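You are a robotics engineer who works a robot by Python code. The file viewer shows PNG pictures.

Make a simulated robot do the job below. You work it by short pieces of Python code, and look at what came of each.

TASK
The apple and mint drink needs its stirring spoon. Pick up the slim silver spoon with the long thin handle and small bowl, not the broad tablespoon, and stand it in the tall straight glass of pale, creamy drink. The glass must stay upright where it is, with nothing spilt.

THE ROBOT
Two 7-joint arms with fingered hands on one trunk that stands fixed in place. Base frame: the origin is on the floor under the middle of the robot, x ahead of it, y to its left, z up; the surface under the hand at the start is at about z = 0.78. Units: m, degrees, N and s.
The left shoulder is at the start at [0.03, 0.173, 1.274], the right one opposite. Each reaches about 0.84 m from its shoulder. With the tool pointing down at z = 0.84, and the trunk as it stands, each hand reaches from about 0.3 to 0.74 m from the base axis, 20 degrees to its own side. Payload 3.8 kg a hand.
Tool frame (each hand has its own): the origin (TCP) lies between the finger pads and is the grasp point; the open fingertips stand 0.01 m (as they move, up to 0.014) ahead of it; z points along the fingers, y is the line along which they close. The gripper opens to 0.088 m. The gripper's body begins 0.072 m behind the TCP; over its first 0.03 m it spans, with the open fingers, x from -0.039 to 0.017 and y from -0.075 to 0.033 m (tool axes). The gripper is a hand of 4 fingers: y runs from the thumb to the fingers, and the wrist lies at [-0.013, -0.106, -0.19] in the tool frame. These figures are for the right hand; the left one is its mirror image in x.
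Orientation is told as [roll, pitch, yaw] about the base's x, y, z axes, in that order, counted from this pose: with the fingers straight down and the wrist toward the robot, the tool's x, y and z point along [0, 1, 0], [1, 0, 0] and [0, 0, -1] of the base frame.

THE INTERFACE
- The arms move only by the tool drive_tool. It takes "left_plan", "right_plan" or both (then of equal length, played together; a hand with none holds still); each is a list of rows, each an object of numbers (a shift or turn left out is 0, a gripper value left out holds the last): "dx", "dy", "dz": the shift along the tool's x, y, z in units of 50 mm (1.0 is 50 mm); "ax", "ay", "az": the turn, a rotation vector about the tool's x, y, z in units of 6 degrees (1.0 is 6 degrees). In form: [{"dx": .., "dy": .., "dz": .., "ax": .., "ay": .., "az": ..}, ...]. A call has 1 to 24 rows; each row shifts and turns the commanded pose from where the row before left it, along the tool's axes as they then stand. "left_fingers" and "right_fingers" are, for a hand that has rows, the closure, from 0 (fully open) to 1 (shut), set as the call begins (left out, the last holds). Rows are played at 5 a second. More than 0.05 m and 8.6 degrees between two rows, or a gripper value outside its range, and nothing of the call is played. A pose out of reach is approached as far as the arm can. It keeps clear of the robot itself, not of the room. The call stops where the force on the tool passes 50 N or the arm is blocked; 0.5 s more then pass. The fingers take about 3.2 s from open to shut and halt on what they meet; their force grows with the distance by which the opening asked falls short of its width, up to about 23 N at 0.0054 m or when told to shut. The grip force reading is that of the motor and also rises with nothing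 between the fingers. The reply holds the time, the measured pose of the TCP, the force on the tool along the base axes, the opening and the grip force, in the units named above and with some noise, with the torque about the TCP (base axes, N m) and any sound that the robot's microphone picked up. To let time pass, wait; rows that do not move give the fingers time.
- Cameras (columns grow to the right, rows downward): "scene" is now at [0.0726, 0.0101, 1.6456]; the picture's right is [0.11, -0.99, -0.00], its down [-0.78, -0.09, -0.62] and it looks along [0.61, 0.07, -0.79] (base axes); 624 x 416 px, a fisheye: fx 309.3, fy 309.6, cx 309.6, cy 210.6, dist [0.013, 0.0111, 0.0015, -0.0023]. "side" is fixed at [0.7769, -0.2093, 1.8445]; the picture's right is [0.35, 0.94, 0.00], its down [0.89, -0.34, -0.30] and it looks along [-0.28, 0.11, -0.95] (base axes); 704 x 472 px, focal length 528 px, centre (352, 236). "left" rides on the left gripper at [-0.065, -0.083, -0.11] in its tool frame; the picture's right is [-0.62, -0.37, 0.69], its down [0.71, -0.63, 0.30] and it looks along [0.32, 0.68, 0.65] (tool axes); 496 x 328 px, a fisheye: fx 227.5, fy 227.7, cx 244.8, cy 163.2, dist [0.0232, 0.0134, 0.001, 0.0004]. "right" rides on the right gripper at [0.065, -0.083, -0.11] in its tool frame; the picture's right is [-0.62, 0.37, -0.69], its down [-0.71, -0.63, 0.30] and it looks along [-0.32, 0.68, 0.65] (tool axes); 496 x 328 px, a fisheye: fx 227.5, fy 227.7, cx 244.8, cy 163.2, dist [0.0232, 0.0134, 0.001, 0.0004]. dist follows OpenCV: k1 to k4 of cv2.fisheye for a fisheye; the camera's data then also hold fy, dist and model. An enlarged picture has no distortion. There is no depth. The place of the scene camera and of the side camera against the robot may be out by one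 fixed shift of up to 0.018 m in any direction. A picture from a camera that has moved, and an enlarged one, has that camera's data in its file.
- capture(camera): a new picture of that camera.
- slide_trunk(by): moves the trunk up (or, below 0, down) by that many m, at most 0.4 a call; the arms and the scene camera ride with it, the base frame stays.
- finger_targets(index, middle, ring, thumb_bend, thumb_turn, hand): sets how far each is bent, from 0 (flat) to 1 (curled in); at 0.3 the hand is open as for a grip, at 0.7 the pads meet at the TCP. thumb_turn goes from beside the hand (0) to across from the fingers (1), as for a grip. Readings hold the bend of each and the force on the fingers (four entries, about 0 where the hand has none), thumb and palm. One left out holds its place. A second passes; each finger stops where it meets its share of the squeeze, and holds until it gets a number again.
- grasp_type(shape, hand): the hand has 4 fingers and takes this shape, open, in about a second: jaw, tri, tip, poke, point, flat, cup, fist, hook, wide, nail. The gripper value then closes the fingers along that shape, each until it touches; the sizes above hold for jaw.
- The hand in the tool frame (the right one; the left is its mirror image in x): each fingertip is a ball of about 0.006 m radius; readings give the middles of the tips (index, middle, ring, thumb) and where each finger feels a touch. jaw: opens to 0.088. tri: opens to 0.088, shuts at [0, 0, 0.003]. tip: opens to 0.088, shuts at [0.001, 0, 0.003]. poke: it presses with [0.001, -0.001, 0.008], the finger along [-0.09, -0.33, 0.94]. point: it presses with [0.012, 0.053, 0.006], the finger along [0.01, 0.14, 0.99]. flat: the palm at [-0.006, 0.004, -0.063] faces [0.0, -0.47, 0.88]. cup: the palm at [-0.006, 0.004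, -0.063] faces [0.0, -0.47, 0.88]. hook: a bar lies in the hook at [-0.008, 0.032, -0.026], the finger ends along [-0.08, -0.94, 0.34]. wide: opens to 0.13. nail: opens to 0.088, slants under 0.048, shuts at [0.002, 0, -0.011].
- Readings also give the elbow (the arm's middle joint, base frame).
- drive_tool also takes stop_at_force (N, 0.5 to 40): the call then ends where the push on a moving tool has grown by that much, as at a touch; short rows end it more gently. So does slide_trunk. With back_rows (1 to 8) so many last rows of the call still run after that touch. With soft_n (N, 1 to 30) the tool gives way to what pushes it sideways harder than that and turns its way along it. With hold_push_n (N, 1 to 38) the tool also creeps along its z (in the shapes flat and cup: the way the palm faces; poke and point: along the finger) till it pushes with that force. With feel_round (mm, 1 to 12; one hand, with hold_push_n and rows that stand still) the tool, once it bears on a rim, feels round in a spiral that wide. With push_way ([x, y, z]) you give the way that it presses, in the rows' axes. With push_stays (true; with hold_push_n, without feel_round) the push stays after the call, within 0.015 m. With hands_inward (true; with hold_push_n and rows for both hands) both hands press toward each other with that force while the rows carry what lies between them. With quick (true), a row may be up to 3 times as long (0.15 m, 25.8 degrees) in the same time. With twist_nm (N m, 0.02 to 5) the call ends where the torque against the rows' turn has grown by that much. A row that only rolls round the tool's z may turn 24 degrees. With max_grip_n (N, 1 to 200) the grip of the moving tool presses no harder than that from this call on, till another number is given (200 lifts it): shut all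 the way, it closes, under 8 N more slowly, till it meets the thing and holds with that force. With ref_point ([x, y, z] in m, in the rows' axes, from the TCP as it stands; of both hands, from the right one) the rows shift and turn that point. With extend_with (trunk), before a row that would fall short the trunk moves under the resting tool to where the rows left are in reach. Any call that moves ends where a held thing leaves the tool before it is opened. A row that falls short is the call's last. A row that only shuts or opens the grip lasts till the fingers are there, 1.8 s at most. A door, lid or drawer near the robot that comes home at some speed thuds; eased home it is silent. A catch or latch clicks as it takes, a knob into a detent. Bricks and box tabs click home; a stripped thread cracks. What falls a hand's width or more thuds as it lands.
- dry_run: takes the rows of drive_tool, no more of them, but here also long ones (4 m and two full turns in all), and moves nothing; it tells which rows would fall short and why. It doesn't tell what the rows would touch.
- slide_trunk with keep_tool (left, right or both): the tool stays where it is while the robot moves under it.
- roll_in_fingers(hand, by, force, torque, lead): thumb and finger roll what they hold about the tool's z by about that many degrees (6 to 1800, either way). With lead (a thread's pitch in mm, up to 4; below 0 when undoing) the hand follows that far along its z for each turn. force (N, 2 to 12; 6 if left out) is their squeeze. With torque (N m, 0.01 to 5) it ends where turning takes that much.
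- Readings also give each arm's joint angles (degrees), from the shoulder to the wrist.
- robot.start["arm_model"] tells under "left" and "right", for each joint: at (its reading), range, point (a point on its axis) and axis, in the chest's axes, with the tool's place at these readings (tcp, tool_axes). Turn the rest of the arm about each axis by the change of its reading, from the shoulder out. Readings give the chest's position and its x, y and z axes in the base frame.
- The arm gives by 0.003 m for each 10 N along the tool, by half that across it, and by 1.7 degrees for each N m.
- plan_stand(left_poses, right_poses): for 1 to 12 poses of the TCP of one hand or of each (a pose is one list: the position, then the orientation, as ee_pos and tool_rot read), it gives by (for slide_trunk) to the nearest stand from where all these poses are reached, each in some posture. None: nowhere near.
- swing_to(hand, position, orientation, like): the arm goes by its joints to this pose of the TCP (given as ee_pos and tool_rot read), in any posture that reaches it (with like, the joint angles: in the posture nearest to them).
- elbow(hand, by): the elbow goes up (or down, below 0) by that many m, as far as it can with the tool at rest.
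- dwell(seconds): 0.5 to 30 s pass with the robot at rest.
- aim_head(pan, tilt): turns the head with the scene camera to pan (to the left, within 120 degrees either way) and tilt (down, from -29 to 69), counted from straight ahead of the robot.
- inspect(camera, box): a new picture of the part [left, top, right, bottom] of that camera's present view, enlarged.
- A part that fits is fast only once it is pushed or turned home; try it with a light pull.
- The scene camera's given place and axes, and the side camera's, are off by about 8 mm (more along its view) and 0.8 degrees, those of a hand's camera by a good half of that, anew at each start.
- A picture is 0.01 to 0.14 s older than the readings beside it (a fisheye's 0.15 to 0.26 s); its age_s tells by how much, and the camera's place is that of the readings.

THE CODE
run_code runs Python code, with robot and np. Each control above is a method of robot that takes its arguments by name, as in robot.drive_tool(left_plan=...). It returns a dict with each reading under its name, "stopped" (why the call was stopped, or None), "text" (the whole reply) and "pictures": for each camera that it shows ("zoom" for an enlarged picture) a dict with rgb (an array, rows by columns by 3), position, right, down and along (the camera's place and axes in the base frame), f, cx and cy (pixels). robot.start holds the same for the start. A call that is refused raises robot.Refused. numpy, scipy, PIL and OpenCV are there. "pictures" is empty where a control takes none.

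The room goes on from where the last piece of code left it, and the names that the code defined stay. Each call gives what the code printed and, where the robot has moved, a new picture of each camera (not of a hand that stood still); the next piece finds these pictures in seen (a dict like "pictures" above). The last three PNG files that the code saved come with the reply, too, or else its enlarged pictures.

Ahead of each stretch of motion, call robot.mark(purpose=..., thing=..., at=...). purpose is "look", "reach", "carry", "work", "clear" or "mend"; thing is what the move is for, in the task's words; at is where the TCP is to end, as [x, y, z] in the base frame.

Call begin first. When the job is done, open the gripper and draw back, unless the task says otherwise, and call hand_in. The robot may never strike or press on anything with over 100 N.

Request:
begin()

```text
The code runs in /workdir/runs/start0.
clock: 0.0
left_ee_pos: [0.5251, 0.1388, 1.2149]
left_tool_rot: [-0.1, 0.0, 0.0]
left_contact_force: [-0.2, -0.2, 0.1]
left_wrist_torque: [0.02, 0.04, -0.01]
left_gripper_width: 0.0876
left_gripper_force: 0.1
left_shape: jaw
left_bend: [0.3, 0.3, 0.3, 0.3, 0.97]
left_finger forces: [0.1, 0.0, 0.0, 0.1, 0.0, 0.0]
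left_fingertips: [[-0.0044, 0.049, 0.0015], [0.0092, 0.0495, 0.0034], [0.0229, 0.0504, 0.0001], [-0.0003, -0.0498, 0.0009]]
left_joint angles: [-22.2, 21.6, -15.2, 111.1, -53.6, 20.5, 49.6]
left_elbow: [0.1734, 0.2287, 1.5579]
right_ee_pos: [0.4138, -0.3365, 1.131]
right_tool_rot: [0.0, 0.0, 0.2]
right_contact_force: [0.2, 1.5, -0.6]
right_wrist_torque: [0.0, 0.01, 0.01]
right_gripper_width: 0.0876
right_gripper_force: 0.2
right_shape: jaw
right_bend: [0.3, 0.3, 0.3, 0.3, 0.97]
right_finger forces: [0.1, 0.0, 0.1, 0.1, 0.1, 0.0]
right_fingertips: [[0.005, 0.0496, 0.0019], [-0.0089, 0.0505, 0.0036], [-0.0233, 0.0496, 0.0001], [-0.0004, -0.0498, 0.0014]]
right_joint angles: [42.2, 11.4, 15.2, 128.6, 23.8, -1.0, -59.1]
right_elbow: [0.1071, -0.3352, 1.5458]
trunk travel left (down, up): [-0.281, 0.309]
chest position: [-0.0011, -0.001, 1.2721]
chest axes: [[1.0, 0.0, -0.0002], [0.0, 1.0, 0.0001], [0.0002, -0.0001, 1.0]]
head pan, tilt: [6.3, 51.9]
at 0 s; pictures: scene, right, left, side
```

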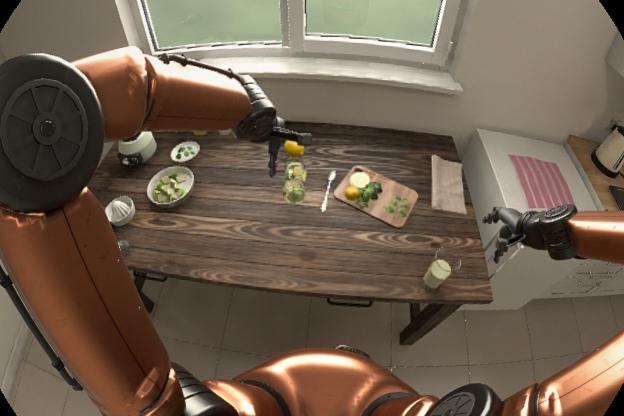

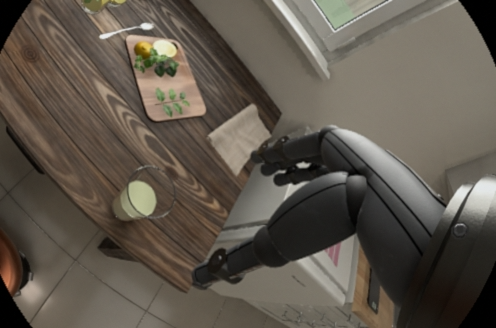

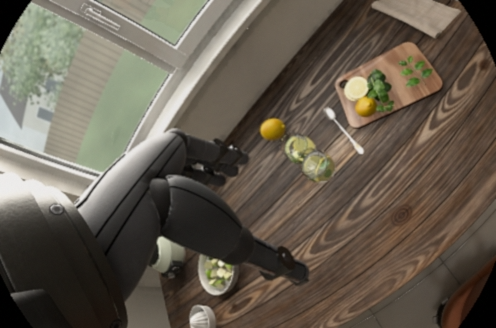

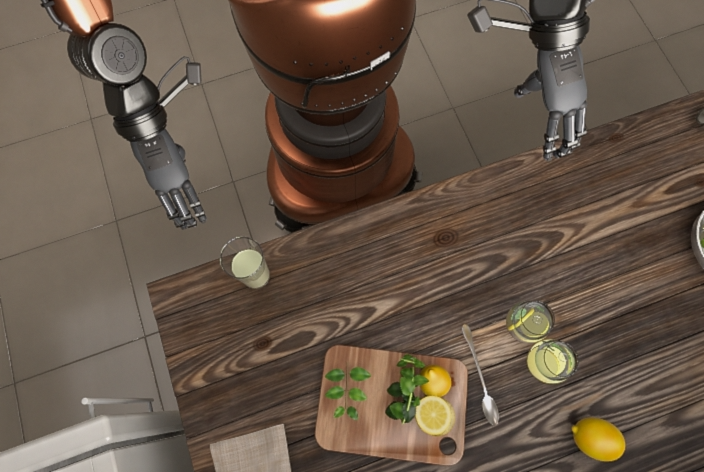

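```python
from PIL import Image
print(robot.start.keys())
for k,v in robot.start['pictures'].items():
    print(k,{a:b for a,b in v.items() if a!='rgb'})
print(robot.start['arm_model'])
r1=robot.inspect(camera='side',box=[420,310,550,440])
r2=robot.inspect(camera='scene',box=[80,110,290,290])
r3=robot.inspect(camera='side',box=[200,220,290,300])
for r in (r1,r2,r3):
    print({a:b for a,b in r['pictures']['zoom'].items() if a!='rgb'}, r['pictures']['zoom']['rgb'].shape)
```

```text
dict_keys(['stopped', 'text', 'clock', 'left_ee_pos', 'left_tool_rot', 'left_contact_force', 'left_wrist_torque', 'left_gripper_width', 'left_gripper_force', 'left_shape', 'left_bend', 'left_finger forces', 'left_fingertips', 'left_joint angles', 'left_elbow', 'right_ee_pos', 'right_tool_rot', 'right_contact_force', 'right_wrist_torque', 'right_gripper_width', 'right_gripper_force', 'right_shape', 'right_bend', 'right_finger forces', 'right_fingertips', 'right_joint angles', 'right_elbow', 'trunk travel left (down, up)', 'chest position', 'chest axes', 'head pan, tilt', 'pictures', 'arm_model'])
scene {'position': array([0.0726, 0.0101, 1.6456]), 'right': array([ 1.097e-01, -9.940e-01, -1.000e-04]), 'down': array([-0.7825, -0.0863, -0.6167]), 'along': array([ 0.6129,  0.0677, -0.7872]), 'f': 309.3, 'cx': 309.6, 'cy': 210.6, 'fy': 309.6, 'dist': array([ 0.013 ,  0.0111,  0.0015, -0.0023]), 'model': 'fisheye', 'age_s': 0.161}
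right {'position': array([ 0.3318, -0.2729,  1.2419]), 'right': array([ 0.3682, -0.6192,  0.6936]), 'down': array([-0.6302, -0.7147, -0.3035]), 'along': array([ 0.6837, -0.3253, -0.6534]), 'f': 227.5, 'cx': 244.8, 'cy': 163.2, 'fy': 227.7, 'dist': array([0.0232, 0.0134, 0.001 , 0.0004]), 'model': 'fisheye', 'age_s': 0.215}
left {'position': array([0.4409, 0.0732, 1.324 ]), 'right': array([-0.3693, -0.6183, -0.6938]), 'down': array([-0.6308,  0.715 , -0.3015]), 'along': array([ 0.6825,  0.3263, -0.6541]), 'f': 227.5, 'cx': 244.8, 'cy': 163.2, 'fy': 227.7, 'dist': array([0.0232, 0.0134, 0.001 , 0.0004]), 'model': 'fisheye', 'age_s': 0.188}
side {'position': array([ 0.7769, -0.2093,  1.8445]), 'right': array([0.3513, 0.9362, 0.    ]), 'down': array([ 0.893 , -0.3351, -0.3005]), 'along': array([-0.2813,  0.1056, -0.9538]), 'f': 527.5, 'cx': 352.0, 'cy': 236.0, 'age_s': 0.024}
{'left': {'at': [-22.21, 21.62, -15.19, 111.06, -53.6, 20.45, 49.56], 'range': [[-129.0, 129.0], [-84.0, 118.0], [-147.0, 147.0], [2.0, 147.0], [-164.0, 164.0], [-115.0, 115.0], [-172.0, 172.0]], 'point': [[0.0297, 0.1193, -0.1483], [0.0297, 0.1735, 0.0003], [0.0627, 0.1917, 0.0893], [0.1726, 0.2266, 0.2865], [0.2667, 0.2048, 0.255], [0.4175, 0.1509, 0.1312], [0.4596, 0.1509, 0.0753]], 'axis': [[-0.0002, 0.343, 0.9394], [0.378, 0.8697, -0.3174], [-0.341, -0.188, -0.9211], [0.1393, 0.9589, -0.2473], [-0.745, 0.266, 0.6117], [0.6077, 0.6487, 0.4582], [-0.602, 0.0, 0.7985]], 'slides': [False, False, False, False, False, False, False], 'tcp': [0.5235, 0.1383, -0.0586], 'tool_axes': [[0.0, 1.0, 0.0], [1.0, 0.0, 0.0002], [0.0002, 0.0, -1.0]]}, 'right': {'at': [42.22, 11.36, 15.25, 128.57, 23.85, -0.95, -59.14], 'range': [[-129.0, 129.0], [-84.0, 118.0], [-147.0, 147.0], [2.0, 147.0], [-164.0, 164.0], [-115.0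, 115.0], [-172.0, 172.0]], 'point': [[0.0297, -0.1192, -0.1483], [0.0297, -0.1734, 0.0003], [0.0438, -0.2179, 0.085], [0.1078, -0.3342, 0.2709], [0.1879, -0.3534, 0.2114], [0.3083, -0.3505, 0.0488], [0.3505, -0.3505, -0.0071]], 'axis': [[0.0002, 0.3428, -0.9394], [0.6719, 0.6957, 0.2541], [0.1456, -0.4604, 0.8757], [0.4573, 0.8162, 0.3531], [0.5951, 0.0142, -0.8035], [0.6855, 0.5129, 0.5167], [0.602, -0.0001, -0.7985]], 'slides': [False, False, False, False, False, False, False], 'tcp': [0.4143, -0.3379, -0.141], 'tool_axes': [[0.0, 1.0, -0.0001], [1.0, 0.0, 0.0002], [0.0002, -0.0001, -1.0]]}}
{'position': array([ 0.7769, -0.2093,  1.8445]), 'right': array([0.3513, 0.9362, 0.    ]), 'down': array([ 0.893 , -0.3351, -0.3005]), 'along': array([-0.2813,  0.1056, -0.9538]), 'f': 1915.2, 'cx': -130.9, 'cy': -268.7, 'age_s': 0.024} (472, 704, 3)
{'position': array([0.0726, 0.0101, 1.6456]), 'right': array([ 1.097e-01, -9.940e-01, -1.000e-04]), 'down': array([-0.7825, -0.0863, -0.6167]), 'along': array([ 0.6129,  0.0677, -0.7872]), 'f': 709.3, 'cx': 668.8, 'cy': 344.7, 'age_s': 0.161} (624, 624, 3)
{'position': array([ 0.7769, -0.2093,  1.8445]), 'right': array([0.3513, 0.9362, 0.    ]), 'down': array([ 0.893 , -0.3351, -0.3005]), 'along': array([-0.2813,  0.1056, -0.9538]), 'f': 3112.1, 'cx': 983.3, 'cy': 94.4, 'age_s': 0.024} (472, 704, 3)
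at 0 s; pictures: 002_zoom.png, 003_zoom.png, 004_zoom.png
```

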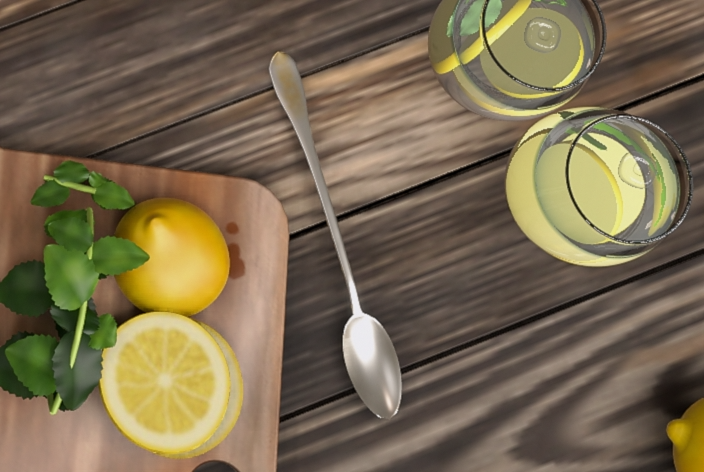

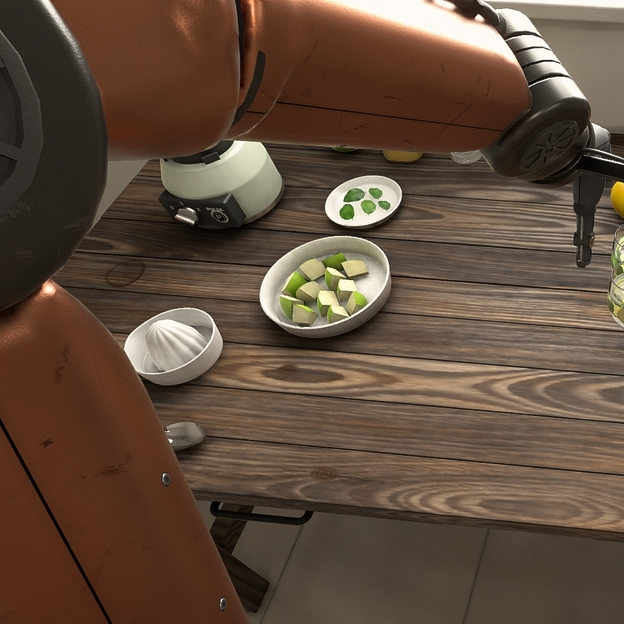

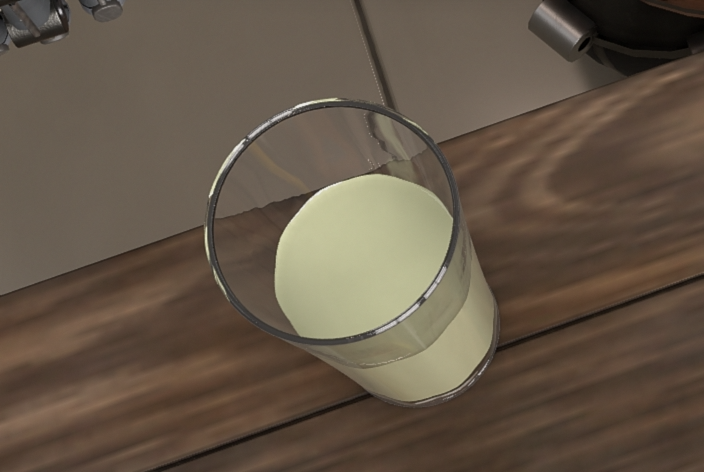

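```python
import cv2
from scipy.spatial.transform import Rotation as Rot
def ray(p,u,v):
    x=(u-p['cx'])/p['f']; y=(v-p['cy'])/p.get('fy',p['f'])
    if p.get('model')=='fisheye':
        td=np.hypot(x,y); t=td; k=p['dist']
        for _ in range(30):
            t=td/(1+k[0]*t**2+k[1]*t**4+k[2]*t**6+k[3]*t**8)
        d=np.array([np.sin(t)*x/td,np.sin(t)*y/td,np.cos(t)])
    else:
        d=np.array([x,y,1.]); d/=np.linalg.norm(d)
    return np.array(p['position']), d[0]*np.array(p['right'])+d[1]*np.array(p['down'])+d[2]*np.array(p['along'])
def onz(p,u,v,z):
    o,d=ray(p,u,v); return o+d*(z-o[2])/d[2]
def proj(p,X):
    X=np.atleast_2d(X)-p['position']
    x=X@p['right'];y=X@p['down'];z=X@p['along']
    if p.get('model')=='fisheye':
        r=np.hypot(x,y);t=np.arctan2(r,z);k=p['dist']
        td=t*(1+k[0]*t**2+k[1]*t**4+k[2]*t**6+k[3]*t**8)
        return np.c_[p['cx']+p['f']*td*x/r,p['cy']+p['fy']*td*y/r]
    return np.c_[p['cx']+p['f']*x/z,p['cy']+p['f']*y/z]
def tri(rays):
    A=np.zeros((3,3));b=np.zeros(3)
    for o,d in rays:
        M=np.eye(3)-np.outer(d,d);A+=M;b+=M@o
    X=np.linalg.solve(A,b)
    return X,[float(np.linalg.norm(np.cross(X-o,d))) for o,d in rays]
Z=lambda c,b: robot.inspect(camera=c,box=b)['pictures']['zoom']
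sp_side=r1['pictures']['zoom']; gl_side=r3['pictures']['zoom']
sp_scene=Z('scene',[295,155,365,225])
sp_left=Z('left',[310,95,380,165])
sp_right=Z('right',[90,0,165,70])
np.set_printoptions(precision=4,suppress=True)
print(onz(sp_side,281,52,.785),onz(sp_side,386,418,.79))
```

```text
[0.7176 0.0554 0.785 ] [0.9097 0.0272 0.79  ]
at 0 s; pictures: 005_zoom.png, 006_zoom.png, 007_zoom.png
```

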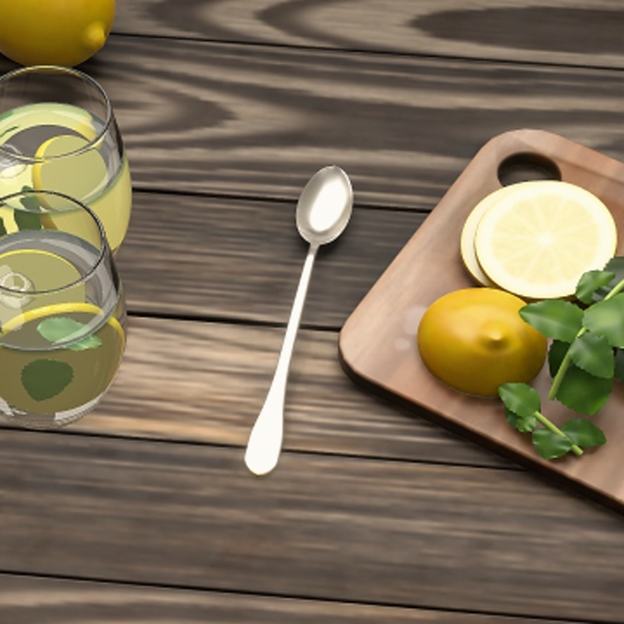

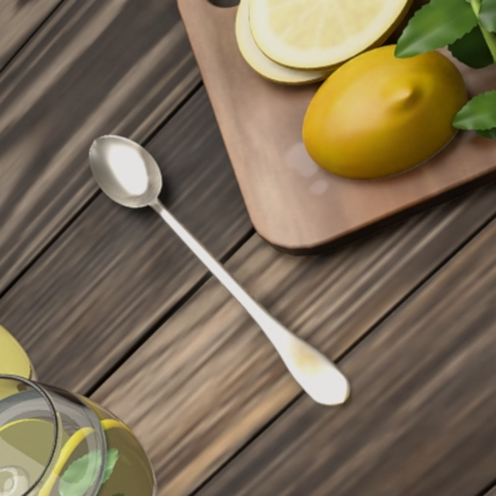

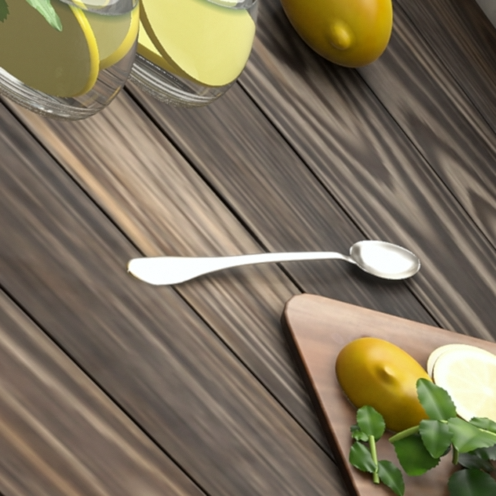

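```python
cams=dict(side=sp_side,scene=sp_scene,left=sp_left,right=sp_right)
pts={'end':dict(side=(280,52),scene=(259,475),left=(343,401),right=(128,267)),
'tip':dict(side=(387,418),scene=(334,165),left=(96,139),right=(420,265)),
'neck':dict(side=(358,314),scene=(315,245),left=(155,203),right=(352,260))}
for n,d in pts.items():
    print(n,tri([ray(cams[c],*d[c]) for c in d]))
    print('  LR',tri([ray(cams[c],*d[c]) for c in ('left','right')]))
    for c in d: print('   ',c,onz(cams[c],*d[c],.785))
gl_scene=Z('scene',[410,235,475,300])
gl_right=Z('right',[100,150,190,240])
o=Z('scene',[100,220,150,270])
```

```text
end (array([0.7134, 0.0425, 0.7956]), [0.010576230462889849, 0.02022904505681144, 0.013885857798216114, 0.010260174824886194])
  LR (array([0.7053, 0.0421, 0.786 ]), [0.0024546572403250544, 0.002452399484082742])
    side [0.7174 0.0549 0.785 ]
    scene [0.7453 0.0352 0.785 ]
    left [0.7031 0.0427 0.785 ]
    right [0.7091 0.0429 0.785 ]
tip (array([0.9087, 0.0177, 0.7959]), [0.008465301895555883, 0.024774940552693664, 0.015488051506424265, 0.011250876781263247])
  LR (array([0.904 , 0.0164, 0.7823]), [0.003161278153872554, 0.003158033223129877])
    side [0.9105 0.0289 0.785 ]
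    scene [0.9548 0.0131 0.785 ]
    left [0.8977 0.0176 0.785 ]
    right [0.9055 0.0152 0.785 ]
neck (array([0.8544, 0.0254, 0.7965]), [0.008767611163841196, 0.023229191132174084, 0.01628513644843108, 0.009690520575355034])
  LR (array([0.8449, 0.0242, 0.7876]), [0.003516663541651929, 0.003514239267958068])
    side [0.8581 0.0366 0.785 ]
    scene [0.8962 0.0191 0.785 ]
    left [0.8426 0.0251 0.785 ]
    right [0.853  0.0265 0.785 ]
at 0 s; pictures: 008_zoom.png, 009_zoom.png, 010_zoom.png
```

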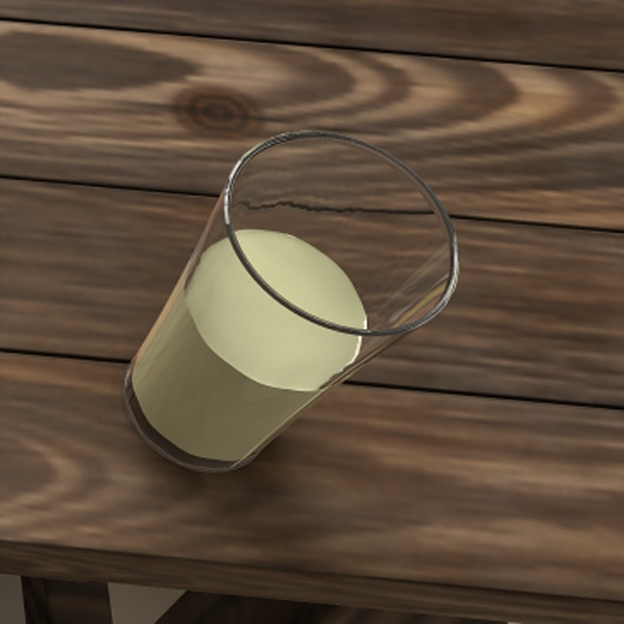

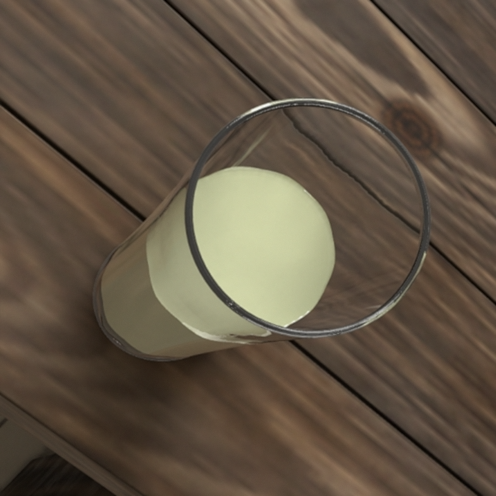

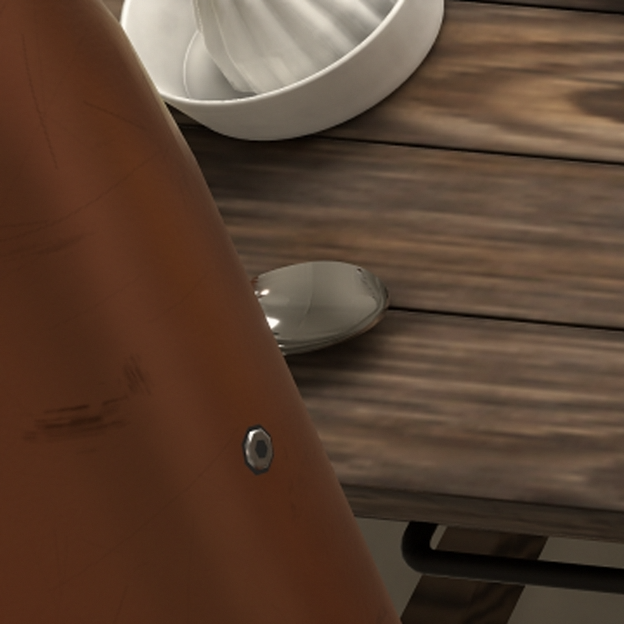

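```python
from scipy.optimize import least_squares
rim={'side':(gl_side,[(334,100),(207,230),(335,343),(458,215),(260,131),(236,302),(420,300),(420,132)]),
'scene':(gl_scene,[(310,132),(226,200),(370,333),(457,262),(270,288),(400,170),(252,150),(430,315)]),
'right':(gl_right,[(303,101),(189,215),(310,334),(428,220),(228,302),(397,295),(390,134),(225,132)])}
for z in (0.90,0.92,0.94,0.96):
  for c,(p,uv) in rim.items():
    P=np.array([onz(p,u,v,z) for u,v in uv])[:,:2]
    s=least_squares(lambda x:np.linalg.norm(P-x[:2],axis=1)-x[2],[*P.mean(0),.04])
    print(z,c,s.x,np.abs(s.fun).max().round(4))
base={'side':(gl_side,[(499,330),(480,378),(420,406),(385,399),(450,398)]),
'scene':(gl_scene,[(124,390),(135,430),(175,463),(215,472),(245,462)]),
'right':(gl_right,[(93,298),(105,335),(135,356),(165,361),(102,267)])}
for c,(p,uv) in base.items():
    P=np.array([onz(p,u,v,.782) for u,v in uv])[:,:2]
    s=least_squares(lambda x:np.linalg.norm(P-x[:2],axis=1)-x[2],[*P.mean(0),.03])
    print('base',c,s.x,np.abs(s.fun).max().round(4))
print(onz(o,390,295,.79),onz(o,320,262,.79),onz(o,320,350,.785))
for c in ('right','left'):
    Image.fromarray(robot.start['pictures'][c]['rgb']).resize((1488,984),Image.LANCZOS).save(c+'_big.png')
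```

```text
0.9 side [ 0.4654 -0.3107  0.0391] 0.0006
0.9 scene [ 0.5187 -0.3477  0.0401] 0.0013
0.9 right [ 0.4844 -0.3259  0.042 ] 0.0006
0.92 side [ 0.472  -0.3085  0.0383] 0.0006
0.92 scene [ 0.5067 -0.3381  0.039 ] 0.0013
0.92 right [ 0.4755 -0.3228  0.0395] 0.0006
0.94 side [ 0.4786 -0.3064  0.0374] 0.0006
0.94 scene [ 0.4947 -0.3285  0.0379] 0.0013
0.94 right [ 0.4665 -0.3197  0.037 ] 0.0005
0.96 side [ 0.4852 -0.3042  0.0366] 0.0006
0.96 scene [ 0.4828 -0.3189  0.0369] 0.0012
0.96 right [ 0.4576 -0.3166  0.0346] 0.0005
base side [ 0.4751 -0.3058  0.0272] 0.0003
base scene [ 0.5014 -0.3314  0.027 ] 0.0003
base right [ 0.4684 -0.3212  0.0277] 0.0001
[0.5134 0.7092 0.79  ] [0.5257 0.7475 0.79  ] [0.4872 0.7289 0.785 ]
at 0 s; pictures: right_big.png, left_big.png
```

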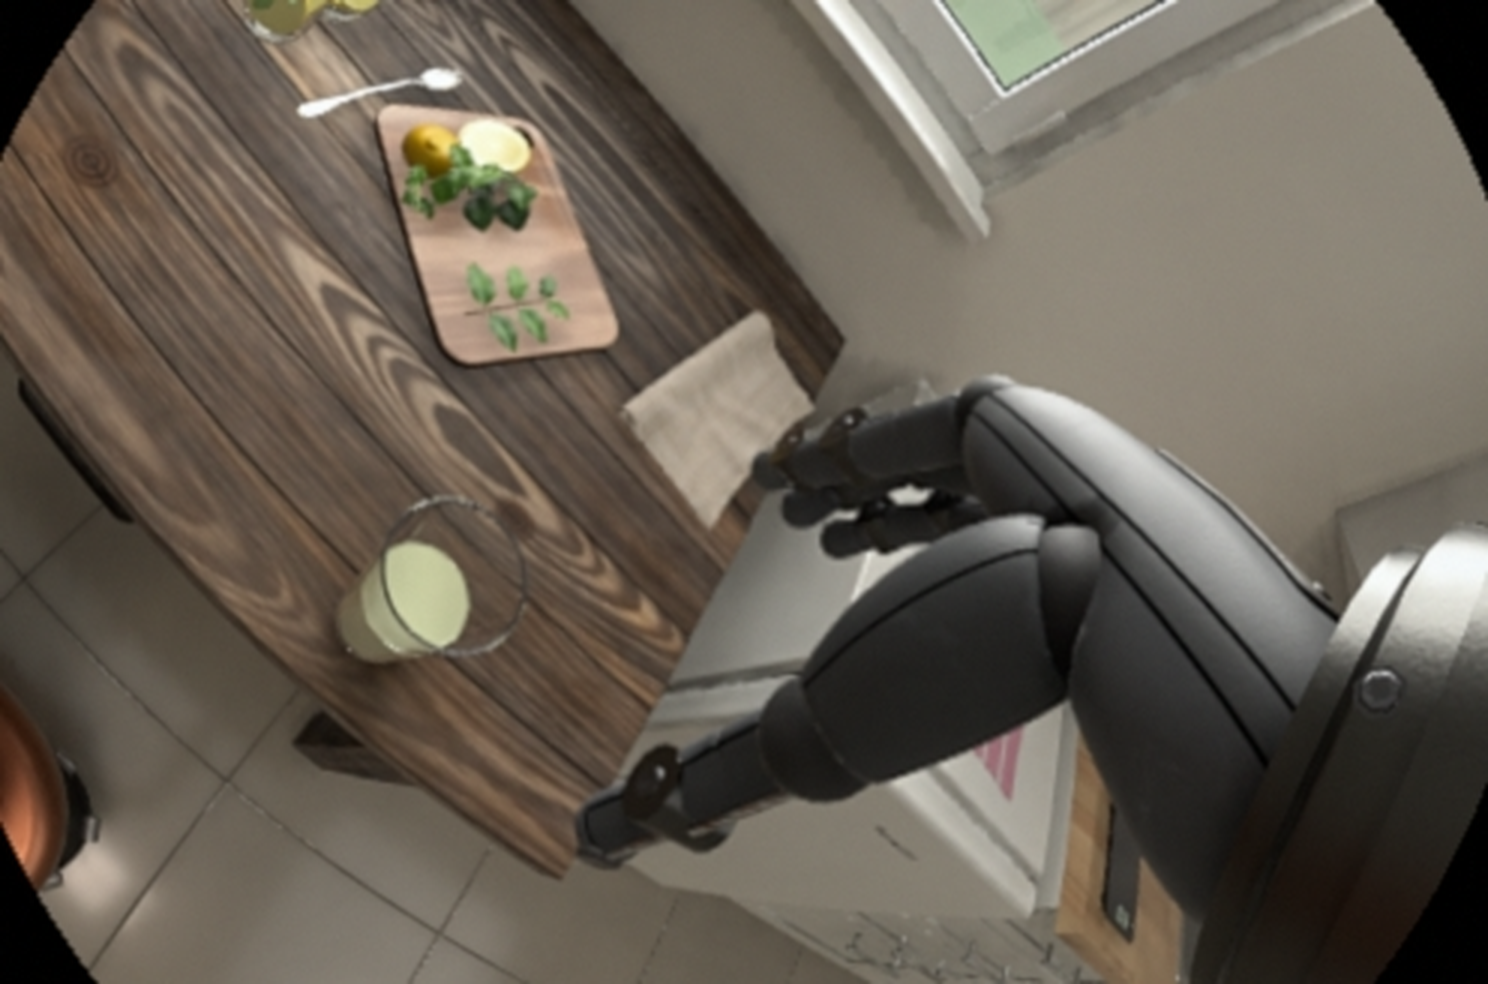

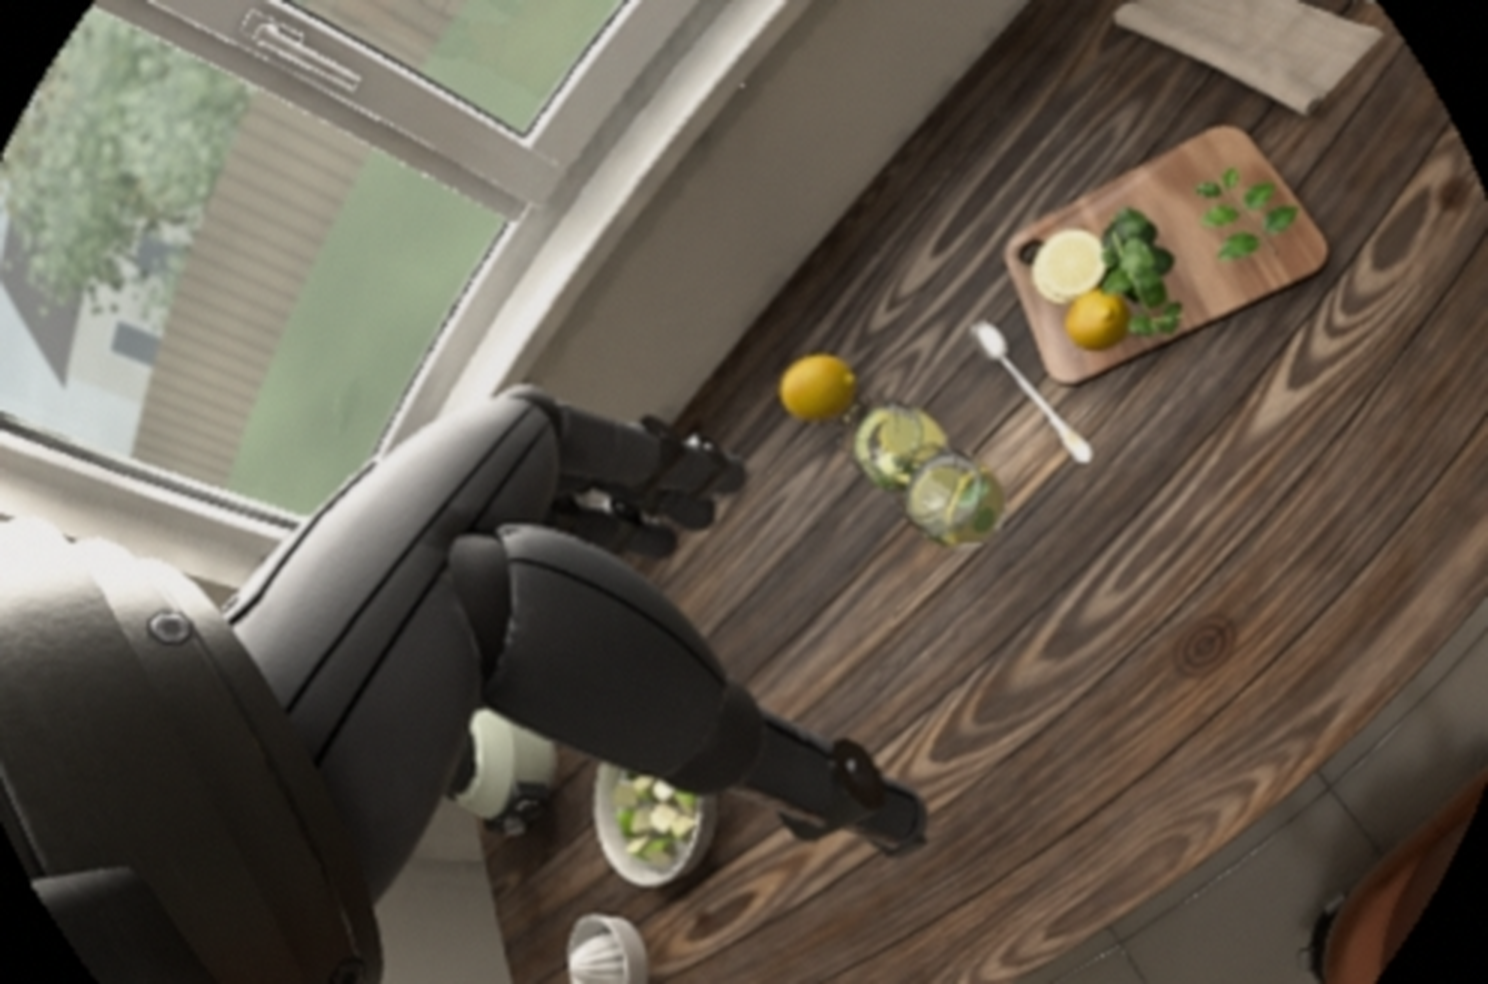

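```python
def rect(p,x0,x1,y0,y1,z=.78,res=.0004,off=(0,0)):
    xs=np.arange(x0,x1,res); ys=np.arange(y1,y0,-res)
    X,Y=np.meshgrid(xs,ys)
    uv=proj(p,np.c_[X.ravel()+off[0],Y.ravel()+off[1],np.full(X.size,z)]).astype(np.float32)
    return cv2.remap(np.ascontiguousarray(p['rgb']),uv[:,0].reshape(X.shape),uv[:,1].reshape(X.shape),cv2.INTER_CUBIC)
ims={}
offs=dict(side=(.012,.012),scene=(.045,-.006),left=(0,0),right=(.006,0))
for c,p in cams.items():
    ims[c]=rect(p,.66,.95,-.04,.11,off=offs[c])
Image.fromarray(np.vstack([np.hstack([ims['side'],ims['scene']]),np.hstack([ims['left'],ims['right']])])).save('rect.png')
a=Z('right',[95,15,160,50]); Image.fromarray(a['rgb']).resize((1200,1200*a['rgb'].shape[0]//a['rgb'].shape[1]),Image.LANCZOS).save('a.png')
b=Z('side',[130,40,230,235]); Image.fromarray(b['rgb']).save('b.png')
```

```text
at 0 s; pictures: rect.png, a.png, b.png
```

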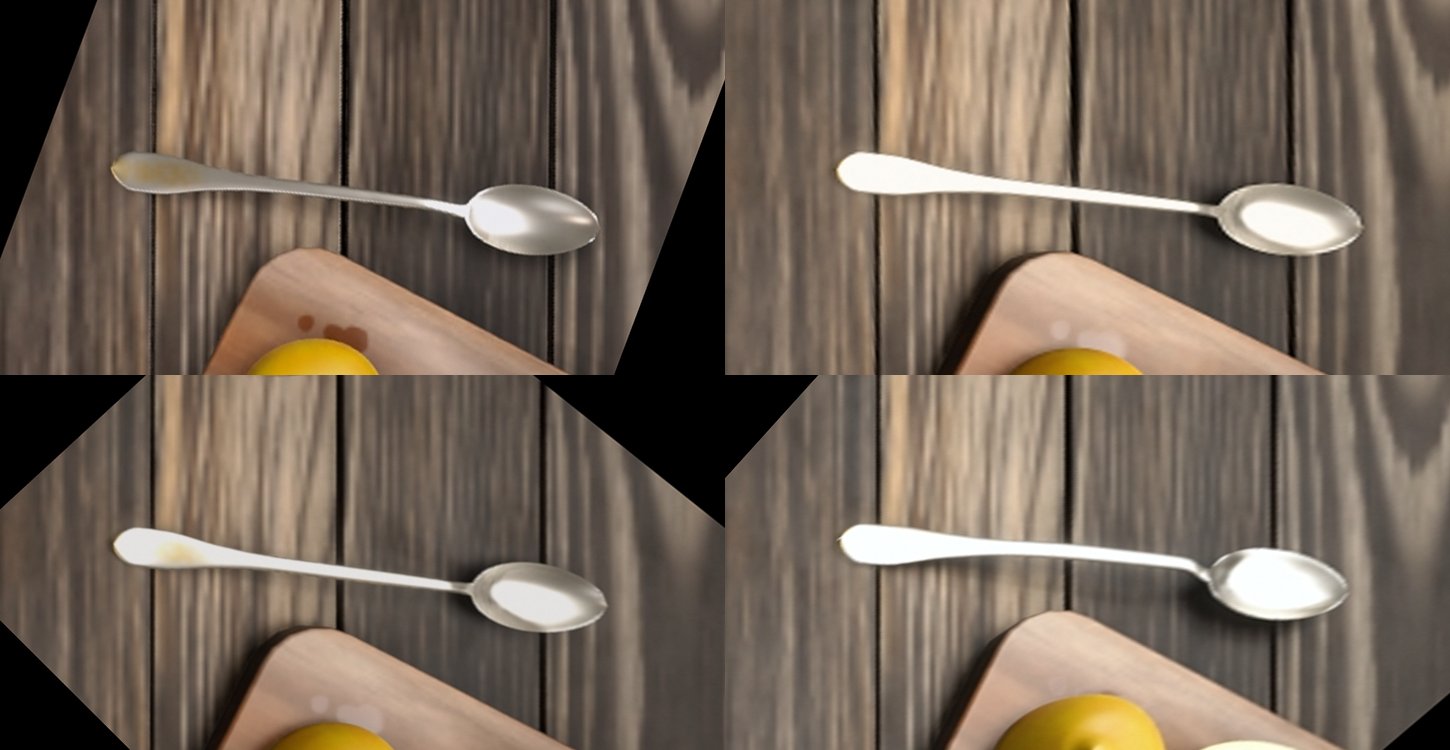

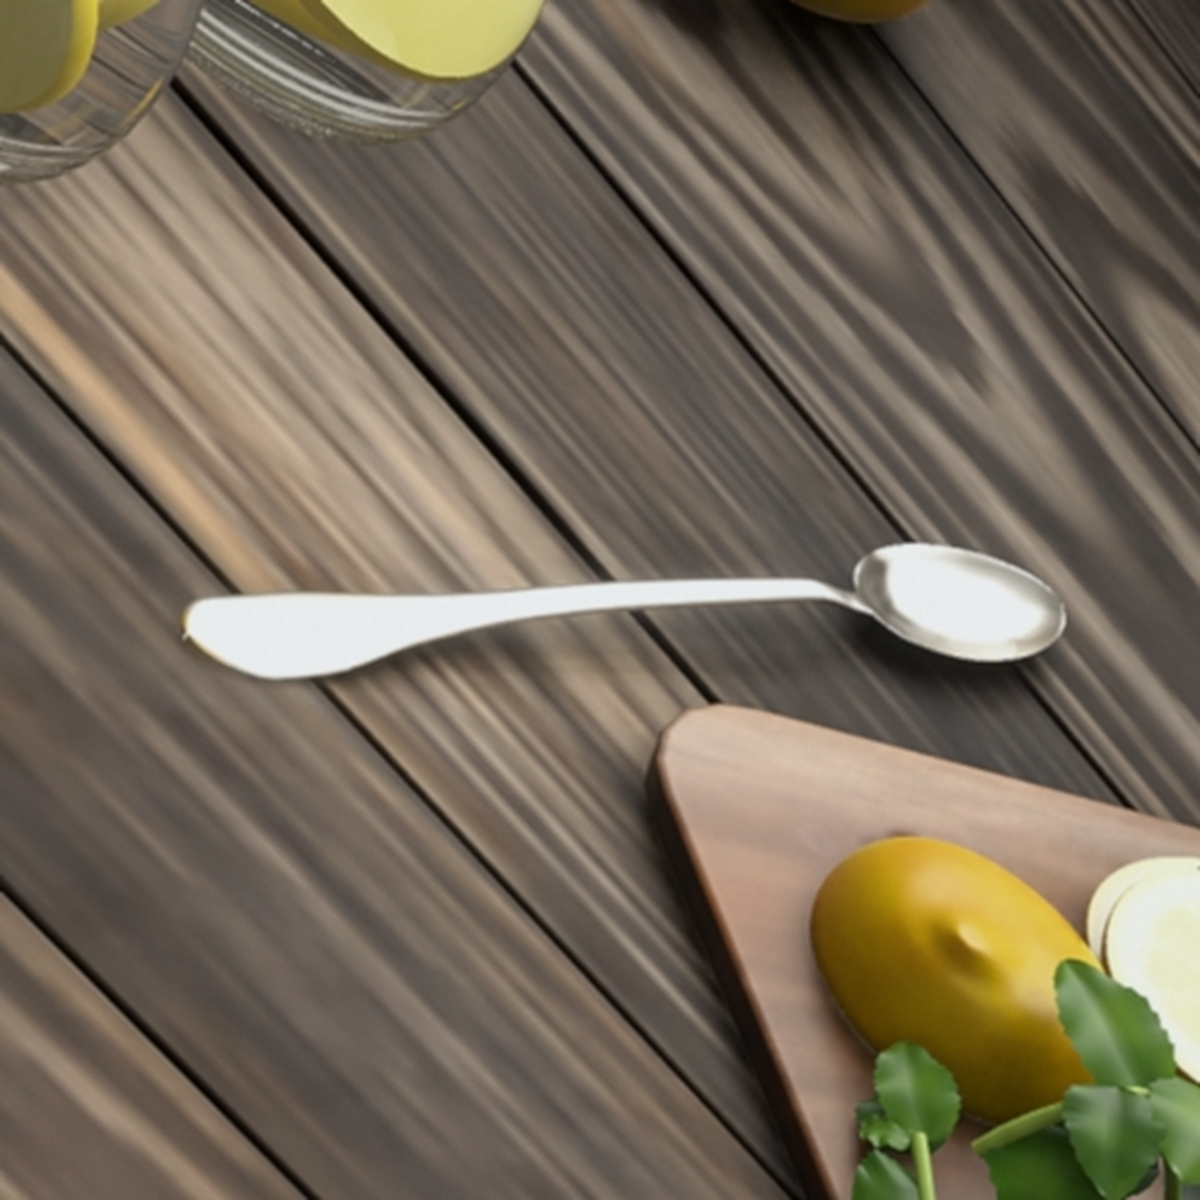

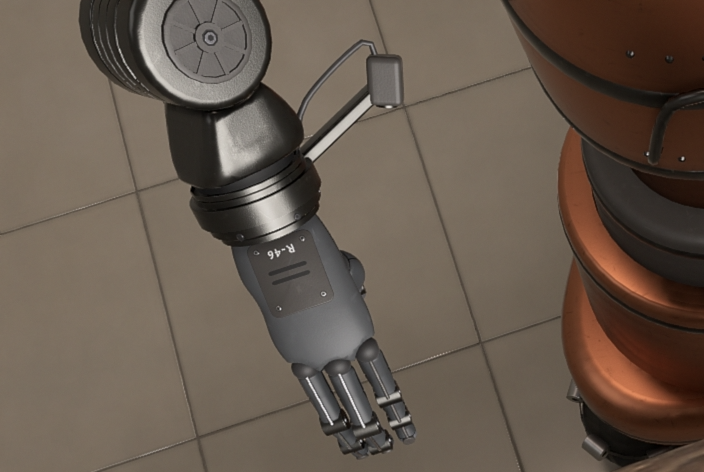

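```python
R0=np.array([[0,1,0],[1,0,0],[0,0,-1.]]).T
def Rof(rpy): return Rot.from_euler('xyz',rpy,degrees=True).as_matrix()@R0
def rpy(R): return Rot.from_matrix(R@R0.T).as_euler('xyz',degrees=True)
def YT(yaw,tilt): return Rof([-tilt,0,yaw])
def pose(r,h='right'): return np.array(r[h+'_ee_pos'],float),Rof(r[h+'_tool_rot'])
def rows(p,R,path):
    out=[]
    for q,S in path:
        d=R.T@(q-p)/.05; a=np.degrees(Rot.from_matrix(R.T@S).as_rotvec())/6
        out.append(dict(dx=float(d[0]),dy=float(d[1]),dz=float(d[2]),ax=float(a[0]),ay=float(a[1]),az=float(a[2])))
        p,R=q,S
    return out
def ease(n,r=.25):
    t=(np.arange(n)+.5)/n; v=np.minimum(1,np.minimum(t,1-t)/r); return np.cumsum(v)/v.sum()
def line(p,R,q,S,n,r=.25):
    w=Rot.from_matrix(R.T@S).as_rotvec()
    return [(p+(q-p)*t,R@Rot.from_rotvec(w*t).as_matrix()) for t in ease(n,r)]
print(YT(83,45))
print('cam in b',proj(b,robot.start['pictures']['right']['position']))
print('round glasses',onz(sp_side,430,45,.82)-[.012,.012,0],onz(sp_side,506,180,.82)-[.012,.012,0])
G=np.array([.748,.037,.789])
for t in (30,35,40,45,50):
    r=robot.plan_stand(right_poses=[[*G,*rpy(YT(83,t))],[.468,-.321,1.12,*rpy(YT(10,t-90))],[.468,-.321,.945,*rpy(YT(10,t-90))]])
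    print(t,r['text'])
p,R=pose(robot.start)
path=line(p,R,np.array([.70,.03,1.10]),YT(83,43),16)
print(robot.dry_run(right_plan=rows(p,R,path))['text'])
```

```text
[[-0.7018  0.1219  0.7018]
 [ 0.0862  0.9925 -0.0862]
 [-0.7071  0.     -0.7071]]
cam in b [[370.6533 115.1085]]
round glasses [0.7321 0.1106 0.82  ] [0.8097 0.1172 0.82  ]
30 by: None
35 by: None
40 by: None
45 by: None
50 by: None
every row is in reach
right fingertips at the last pose, as now bent (base frame): [[0.706, 0.076, 1.096], [0.717, 0.076, 1.105], [0.725, 0.075, 1.117], [0.697, -0.022, 1.101]]
at 0 s; pictures: scene, side
```

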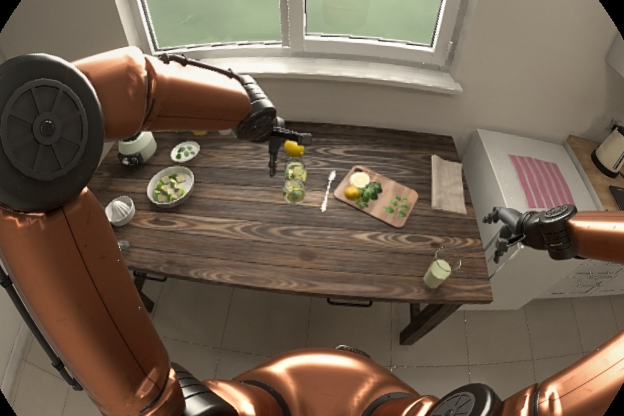

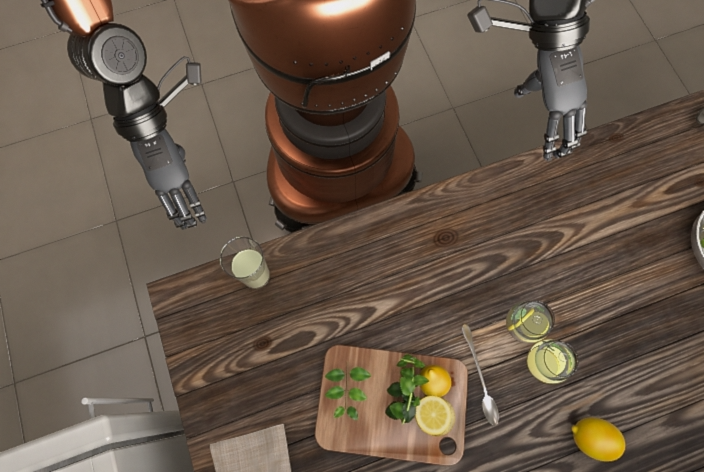

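```python
for t in (30,35,40,45,50,55,60):
    print(t,[robot.plan_stand(right_poses=[[x,.037,.789,*rpy(YT(83,t))]])['text'] for x in (.725,.735,.748)])
for yaw in (-20,0,20):
  for t in (-45,-20,0):
    print(yaw,t,[robot.plan_stand(right_poses=[[.468,-.321,z,*rpy(YT(yaw,t))]])['text'] for z in (.945,1.12)])
path2=path+[(G,YT(83,43))]
print(robot.dry_run(right_plan=rows(p,R,path2))['text'])
AM=robot.start['arm_model']['right']
def fk(q,AM=AM):
    Rr=np.eye(3);t=np.zeros(3);P=[]
    for i in range(7):
        a=np.array(AM['axis'][i]);c=np.array(AM['point'][i])
        P.append(Rr@c+t)
        Ri=Rot.from_rotvec(a*np.radians(q[i]-AM['at'][i])).as_matrix()
        t=t+Rr@(c-Ri@c);Rr=Rr@Ri
    return Rr@np.array(AM['tcp'])+t,Rr@np.array(AM['tool_axes']).T,np.array(P)
lo,hi=np.array(AM['range']).T
def ik(X,S,cz,q0):
    def f(q):
        a,B,_=fk(q); return np.r_[(a+[0,0,cz]-X)*100,Rot.from_matrix(B.T@S).as_rotvec()*20,(q-q0)*.0005]
    s=least_squares(f,q0,bounds=(lo,hi)); return s.x,np.linalg.norm(s.fun[:6])
for cz in (1.0,1.05,1.1):
  for t in (40,45,50):
    q,e=ik(G,YT(83,t),cz,np.array(AM['at'])); print(cz,t,q.round(0),round(e,3),fk(q)[2][3]+[0,0,cz])
```

```text
30 ['by: None', 'by: None', 'by: None']
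35 ['by: None', 'by: None', 'by: None']
40 ['by: None', 'by: None', 'by: None']
45 ['by: -0.2', 'by: None', 'by: None']
50 ['by: -0.2', 'by: -0.2', 'by: None']
55 ['by: -0.2', 'by: -0.2', 'by: None']
60 ['by: -0.2', 'by: -0.2', 'by: -0.2']
-20 -45 ['by: 0.0', 'by: 0.0']
-20 -20 ['by: 0.0', 'by: 0.0']
-20 0 ['by: 0.0', 'by: 0.0']
0 -45 ['by: 0.0', 'by: 0.0']
0 -20 ['by: 0.0', 'by: 0.0']
0 0 ['by: 0.0', 'by: 0.0']
20 -45 ['by: -0.2', 'by: 0.0']
20 -20 ['by: 0.0', 'by: 0.0']
20 0 ['by: 0.0', 'by: 0.0']
right hand would fall short: row 17 (row 17: the arm is stretched; short by 0.107 m and 0.0 degrees; the last pose is in reach with the trunk moved by -0.2 m; with extend_with the robot looks for a place from which the rows are in reach)
right fingertips at the last pose, as now bent (base frame): [[0.754, 0.083, 0.785], [0.765, 0.083, 0.794], [0.773, 0.082, 0.806], [0.745, -0.016, 0.79]]
1.0 40 [  -3.   81.   18.   39.   -1.   23. -103.] 0.0 [ 0.3523 -0.1517  1.0248]
1.0 45 [  -1.   79.   22.   47.   -6.   14. -104.] 0.0 [ 0.3524 -0.1674  1.032 ]
1.0 50 [   2.   79.   25.   53.  -12.    6. -104.] 0.0 [ 0.3523 -0.1798  1.0327]
1.05 40 [  -2.   89.   19.   32.    1.   23. -108.] 0.001 [ 0.3521 -0.1428  1.0337]
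1.05 45 [   1.   87.   25.   41.   -6.   13. -110.] 0.0 [ 0.3537 -0.1619  1.041 ]
1.05 50 [   4.   86.   29.   47.  -15.    5. -109.] 0.0 [ 0.3538 -0.1765  1.0396]
1.1 40 [  -4.  102.   16.   13.    9.   29. -115.] 0.16 [ 0.3373 -0.1117  1.0184]
1.1 45 [   2.   96.   27.   31.   -2.   15. -119.] 0.001 [ 0.3475 -0.1441  1.0426]
1.1 50 [   6.   95.   35.   38.  -13.    7. -118.] 0.0 [ 0.3483 -0.1639  1.0408]
at 0 s; pictures: scene, side
```

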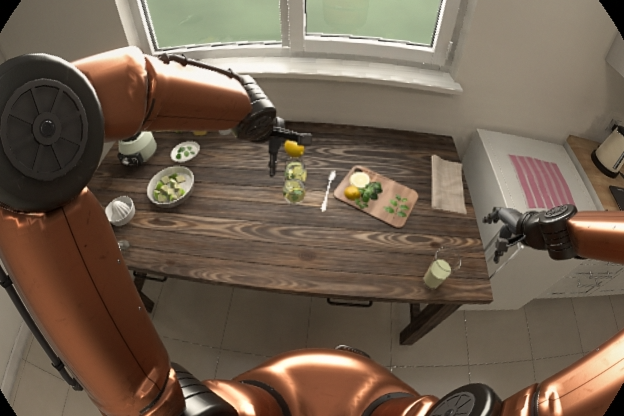

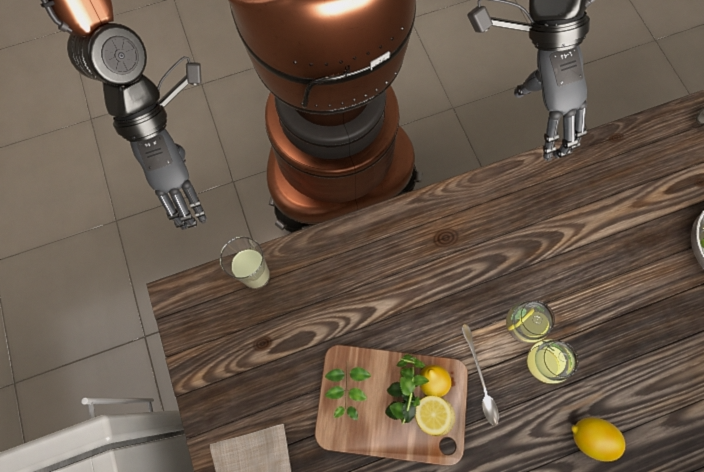

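```python
robot.mark(purpose='reach',thing='slim silver spoon',at=[.746,.037,.787])
r=robot.grasp_type(shape='tip',hand='right')
print(r['right_fingertips'],r['right_bend'],r['right_gripper_width'])
p,R=pose(r)
path=line(p,R,np.array([.715,.038,1.095]),YT(82.5,44),17,.2)
r=robot.drive_tool(right_plan=rows(p,R,path),right_fingers=0.62)
print(r['text'])
rA=r
```

```text
[[0.0, 0.049, 0.0024], [-0.008, -0.0022, -0.035], [-0.0216, -0.0056, -0.0441], [-0.0004, -0.0498, 0.0014]] [0.31, 0.9, 0.93, 0.33, 0.97] 0.0881
clock: 4.7
left_ee_pos: [0.525, 0.1391, 1.215]
left_tool_rot: [-0.1, 0.0, 0.0]
left_contact_force: [0.6, -0.2, 0.0]
left_wrist_torque: [-0.01, 0.0, -0.01]
left_gripper_width: 0.0876
left_gripper_force: 0.1
left_shape: jaw
left_bend: [0.3, 0.3, 0.3, 0.3, 0.97]
left_finger forces: [0.0, 0.0, 0.0, 0.0, 0.0, 0.1]
left_fingertips: [[-0.0044, 0.049, 0.0015], [0.0092, 0.0495, 0.0034], [0.0229, 0.0504, 0.0001], [-0.0003, -0.0498, 0.0009]]
left_joint angles: [-22.1, 21.5, -15.1, 111.0, -53.4, 20.6, 49.3]
left_elbow: [0.1722, 0.2269, 1.5544]
right_ee_pos: [0.7175, 0.0352, 1.0983]
right_tool_rot: [-44.0, 0.0, 82.1]
right_contact_force: [0.6, 0.3, -0.3]
right_wrist_torque: [-0.03, 0.01, -0.01]
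right_gripper_width: 0.0324
right_gripper_force: 0.1
right_shape: tip
right_bend: [0.54, 0.93, 0.95, 0.55, 1.0]
right_finger forces: [0.0, 0.1, 0.0, 0.1, 0.1, 0.0]
right_fingertips: [[-0.0002, 0.0229, 0.0044], [-0.007, -0.0021, -0.0386], [-0.0205, -0.0061, -0.0461], [-0.0008, -0.0228, 0.0031]]
right_joint angles: [-1.9, 68.0, 17.3, 63.3, -4.4, 7.6, -98.7]
right_elbow: [0.341, -0.1848, 1.3652]
right joints allow a turn about the tool's z of: [130.0, -40.0]
trunk travel left (down, up): [-0.281, 0.309]
chest position: [0.0004, 0.001, 1.2725]
chest axes: [[1.0, 0.0, -0.0003], [0.0, 1.0, -0.0001], [0.0003, 0.0001, 1.0]]
head pan, tilt: [6.3, 51.9]
at 5 s; pictures: scene, right, side
```

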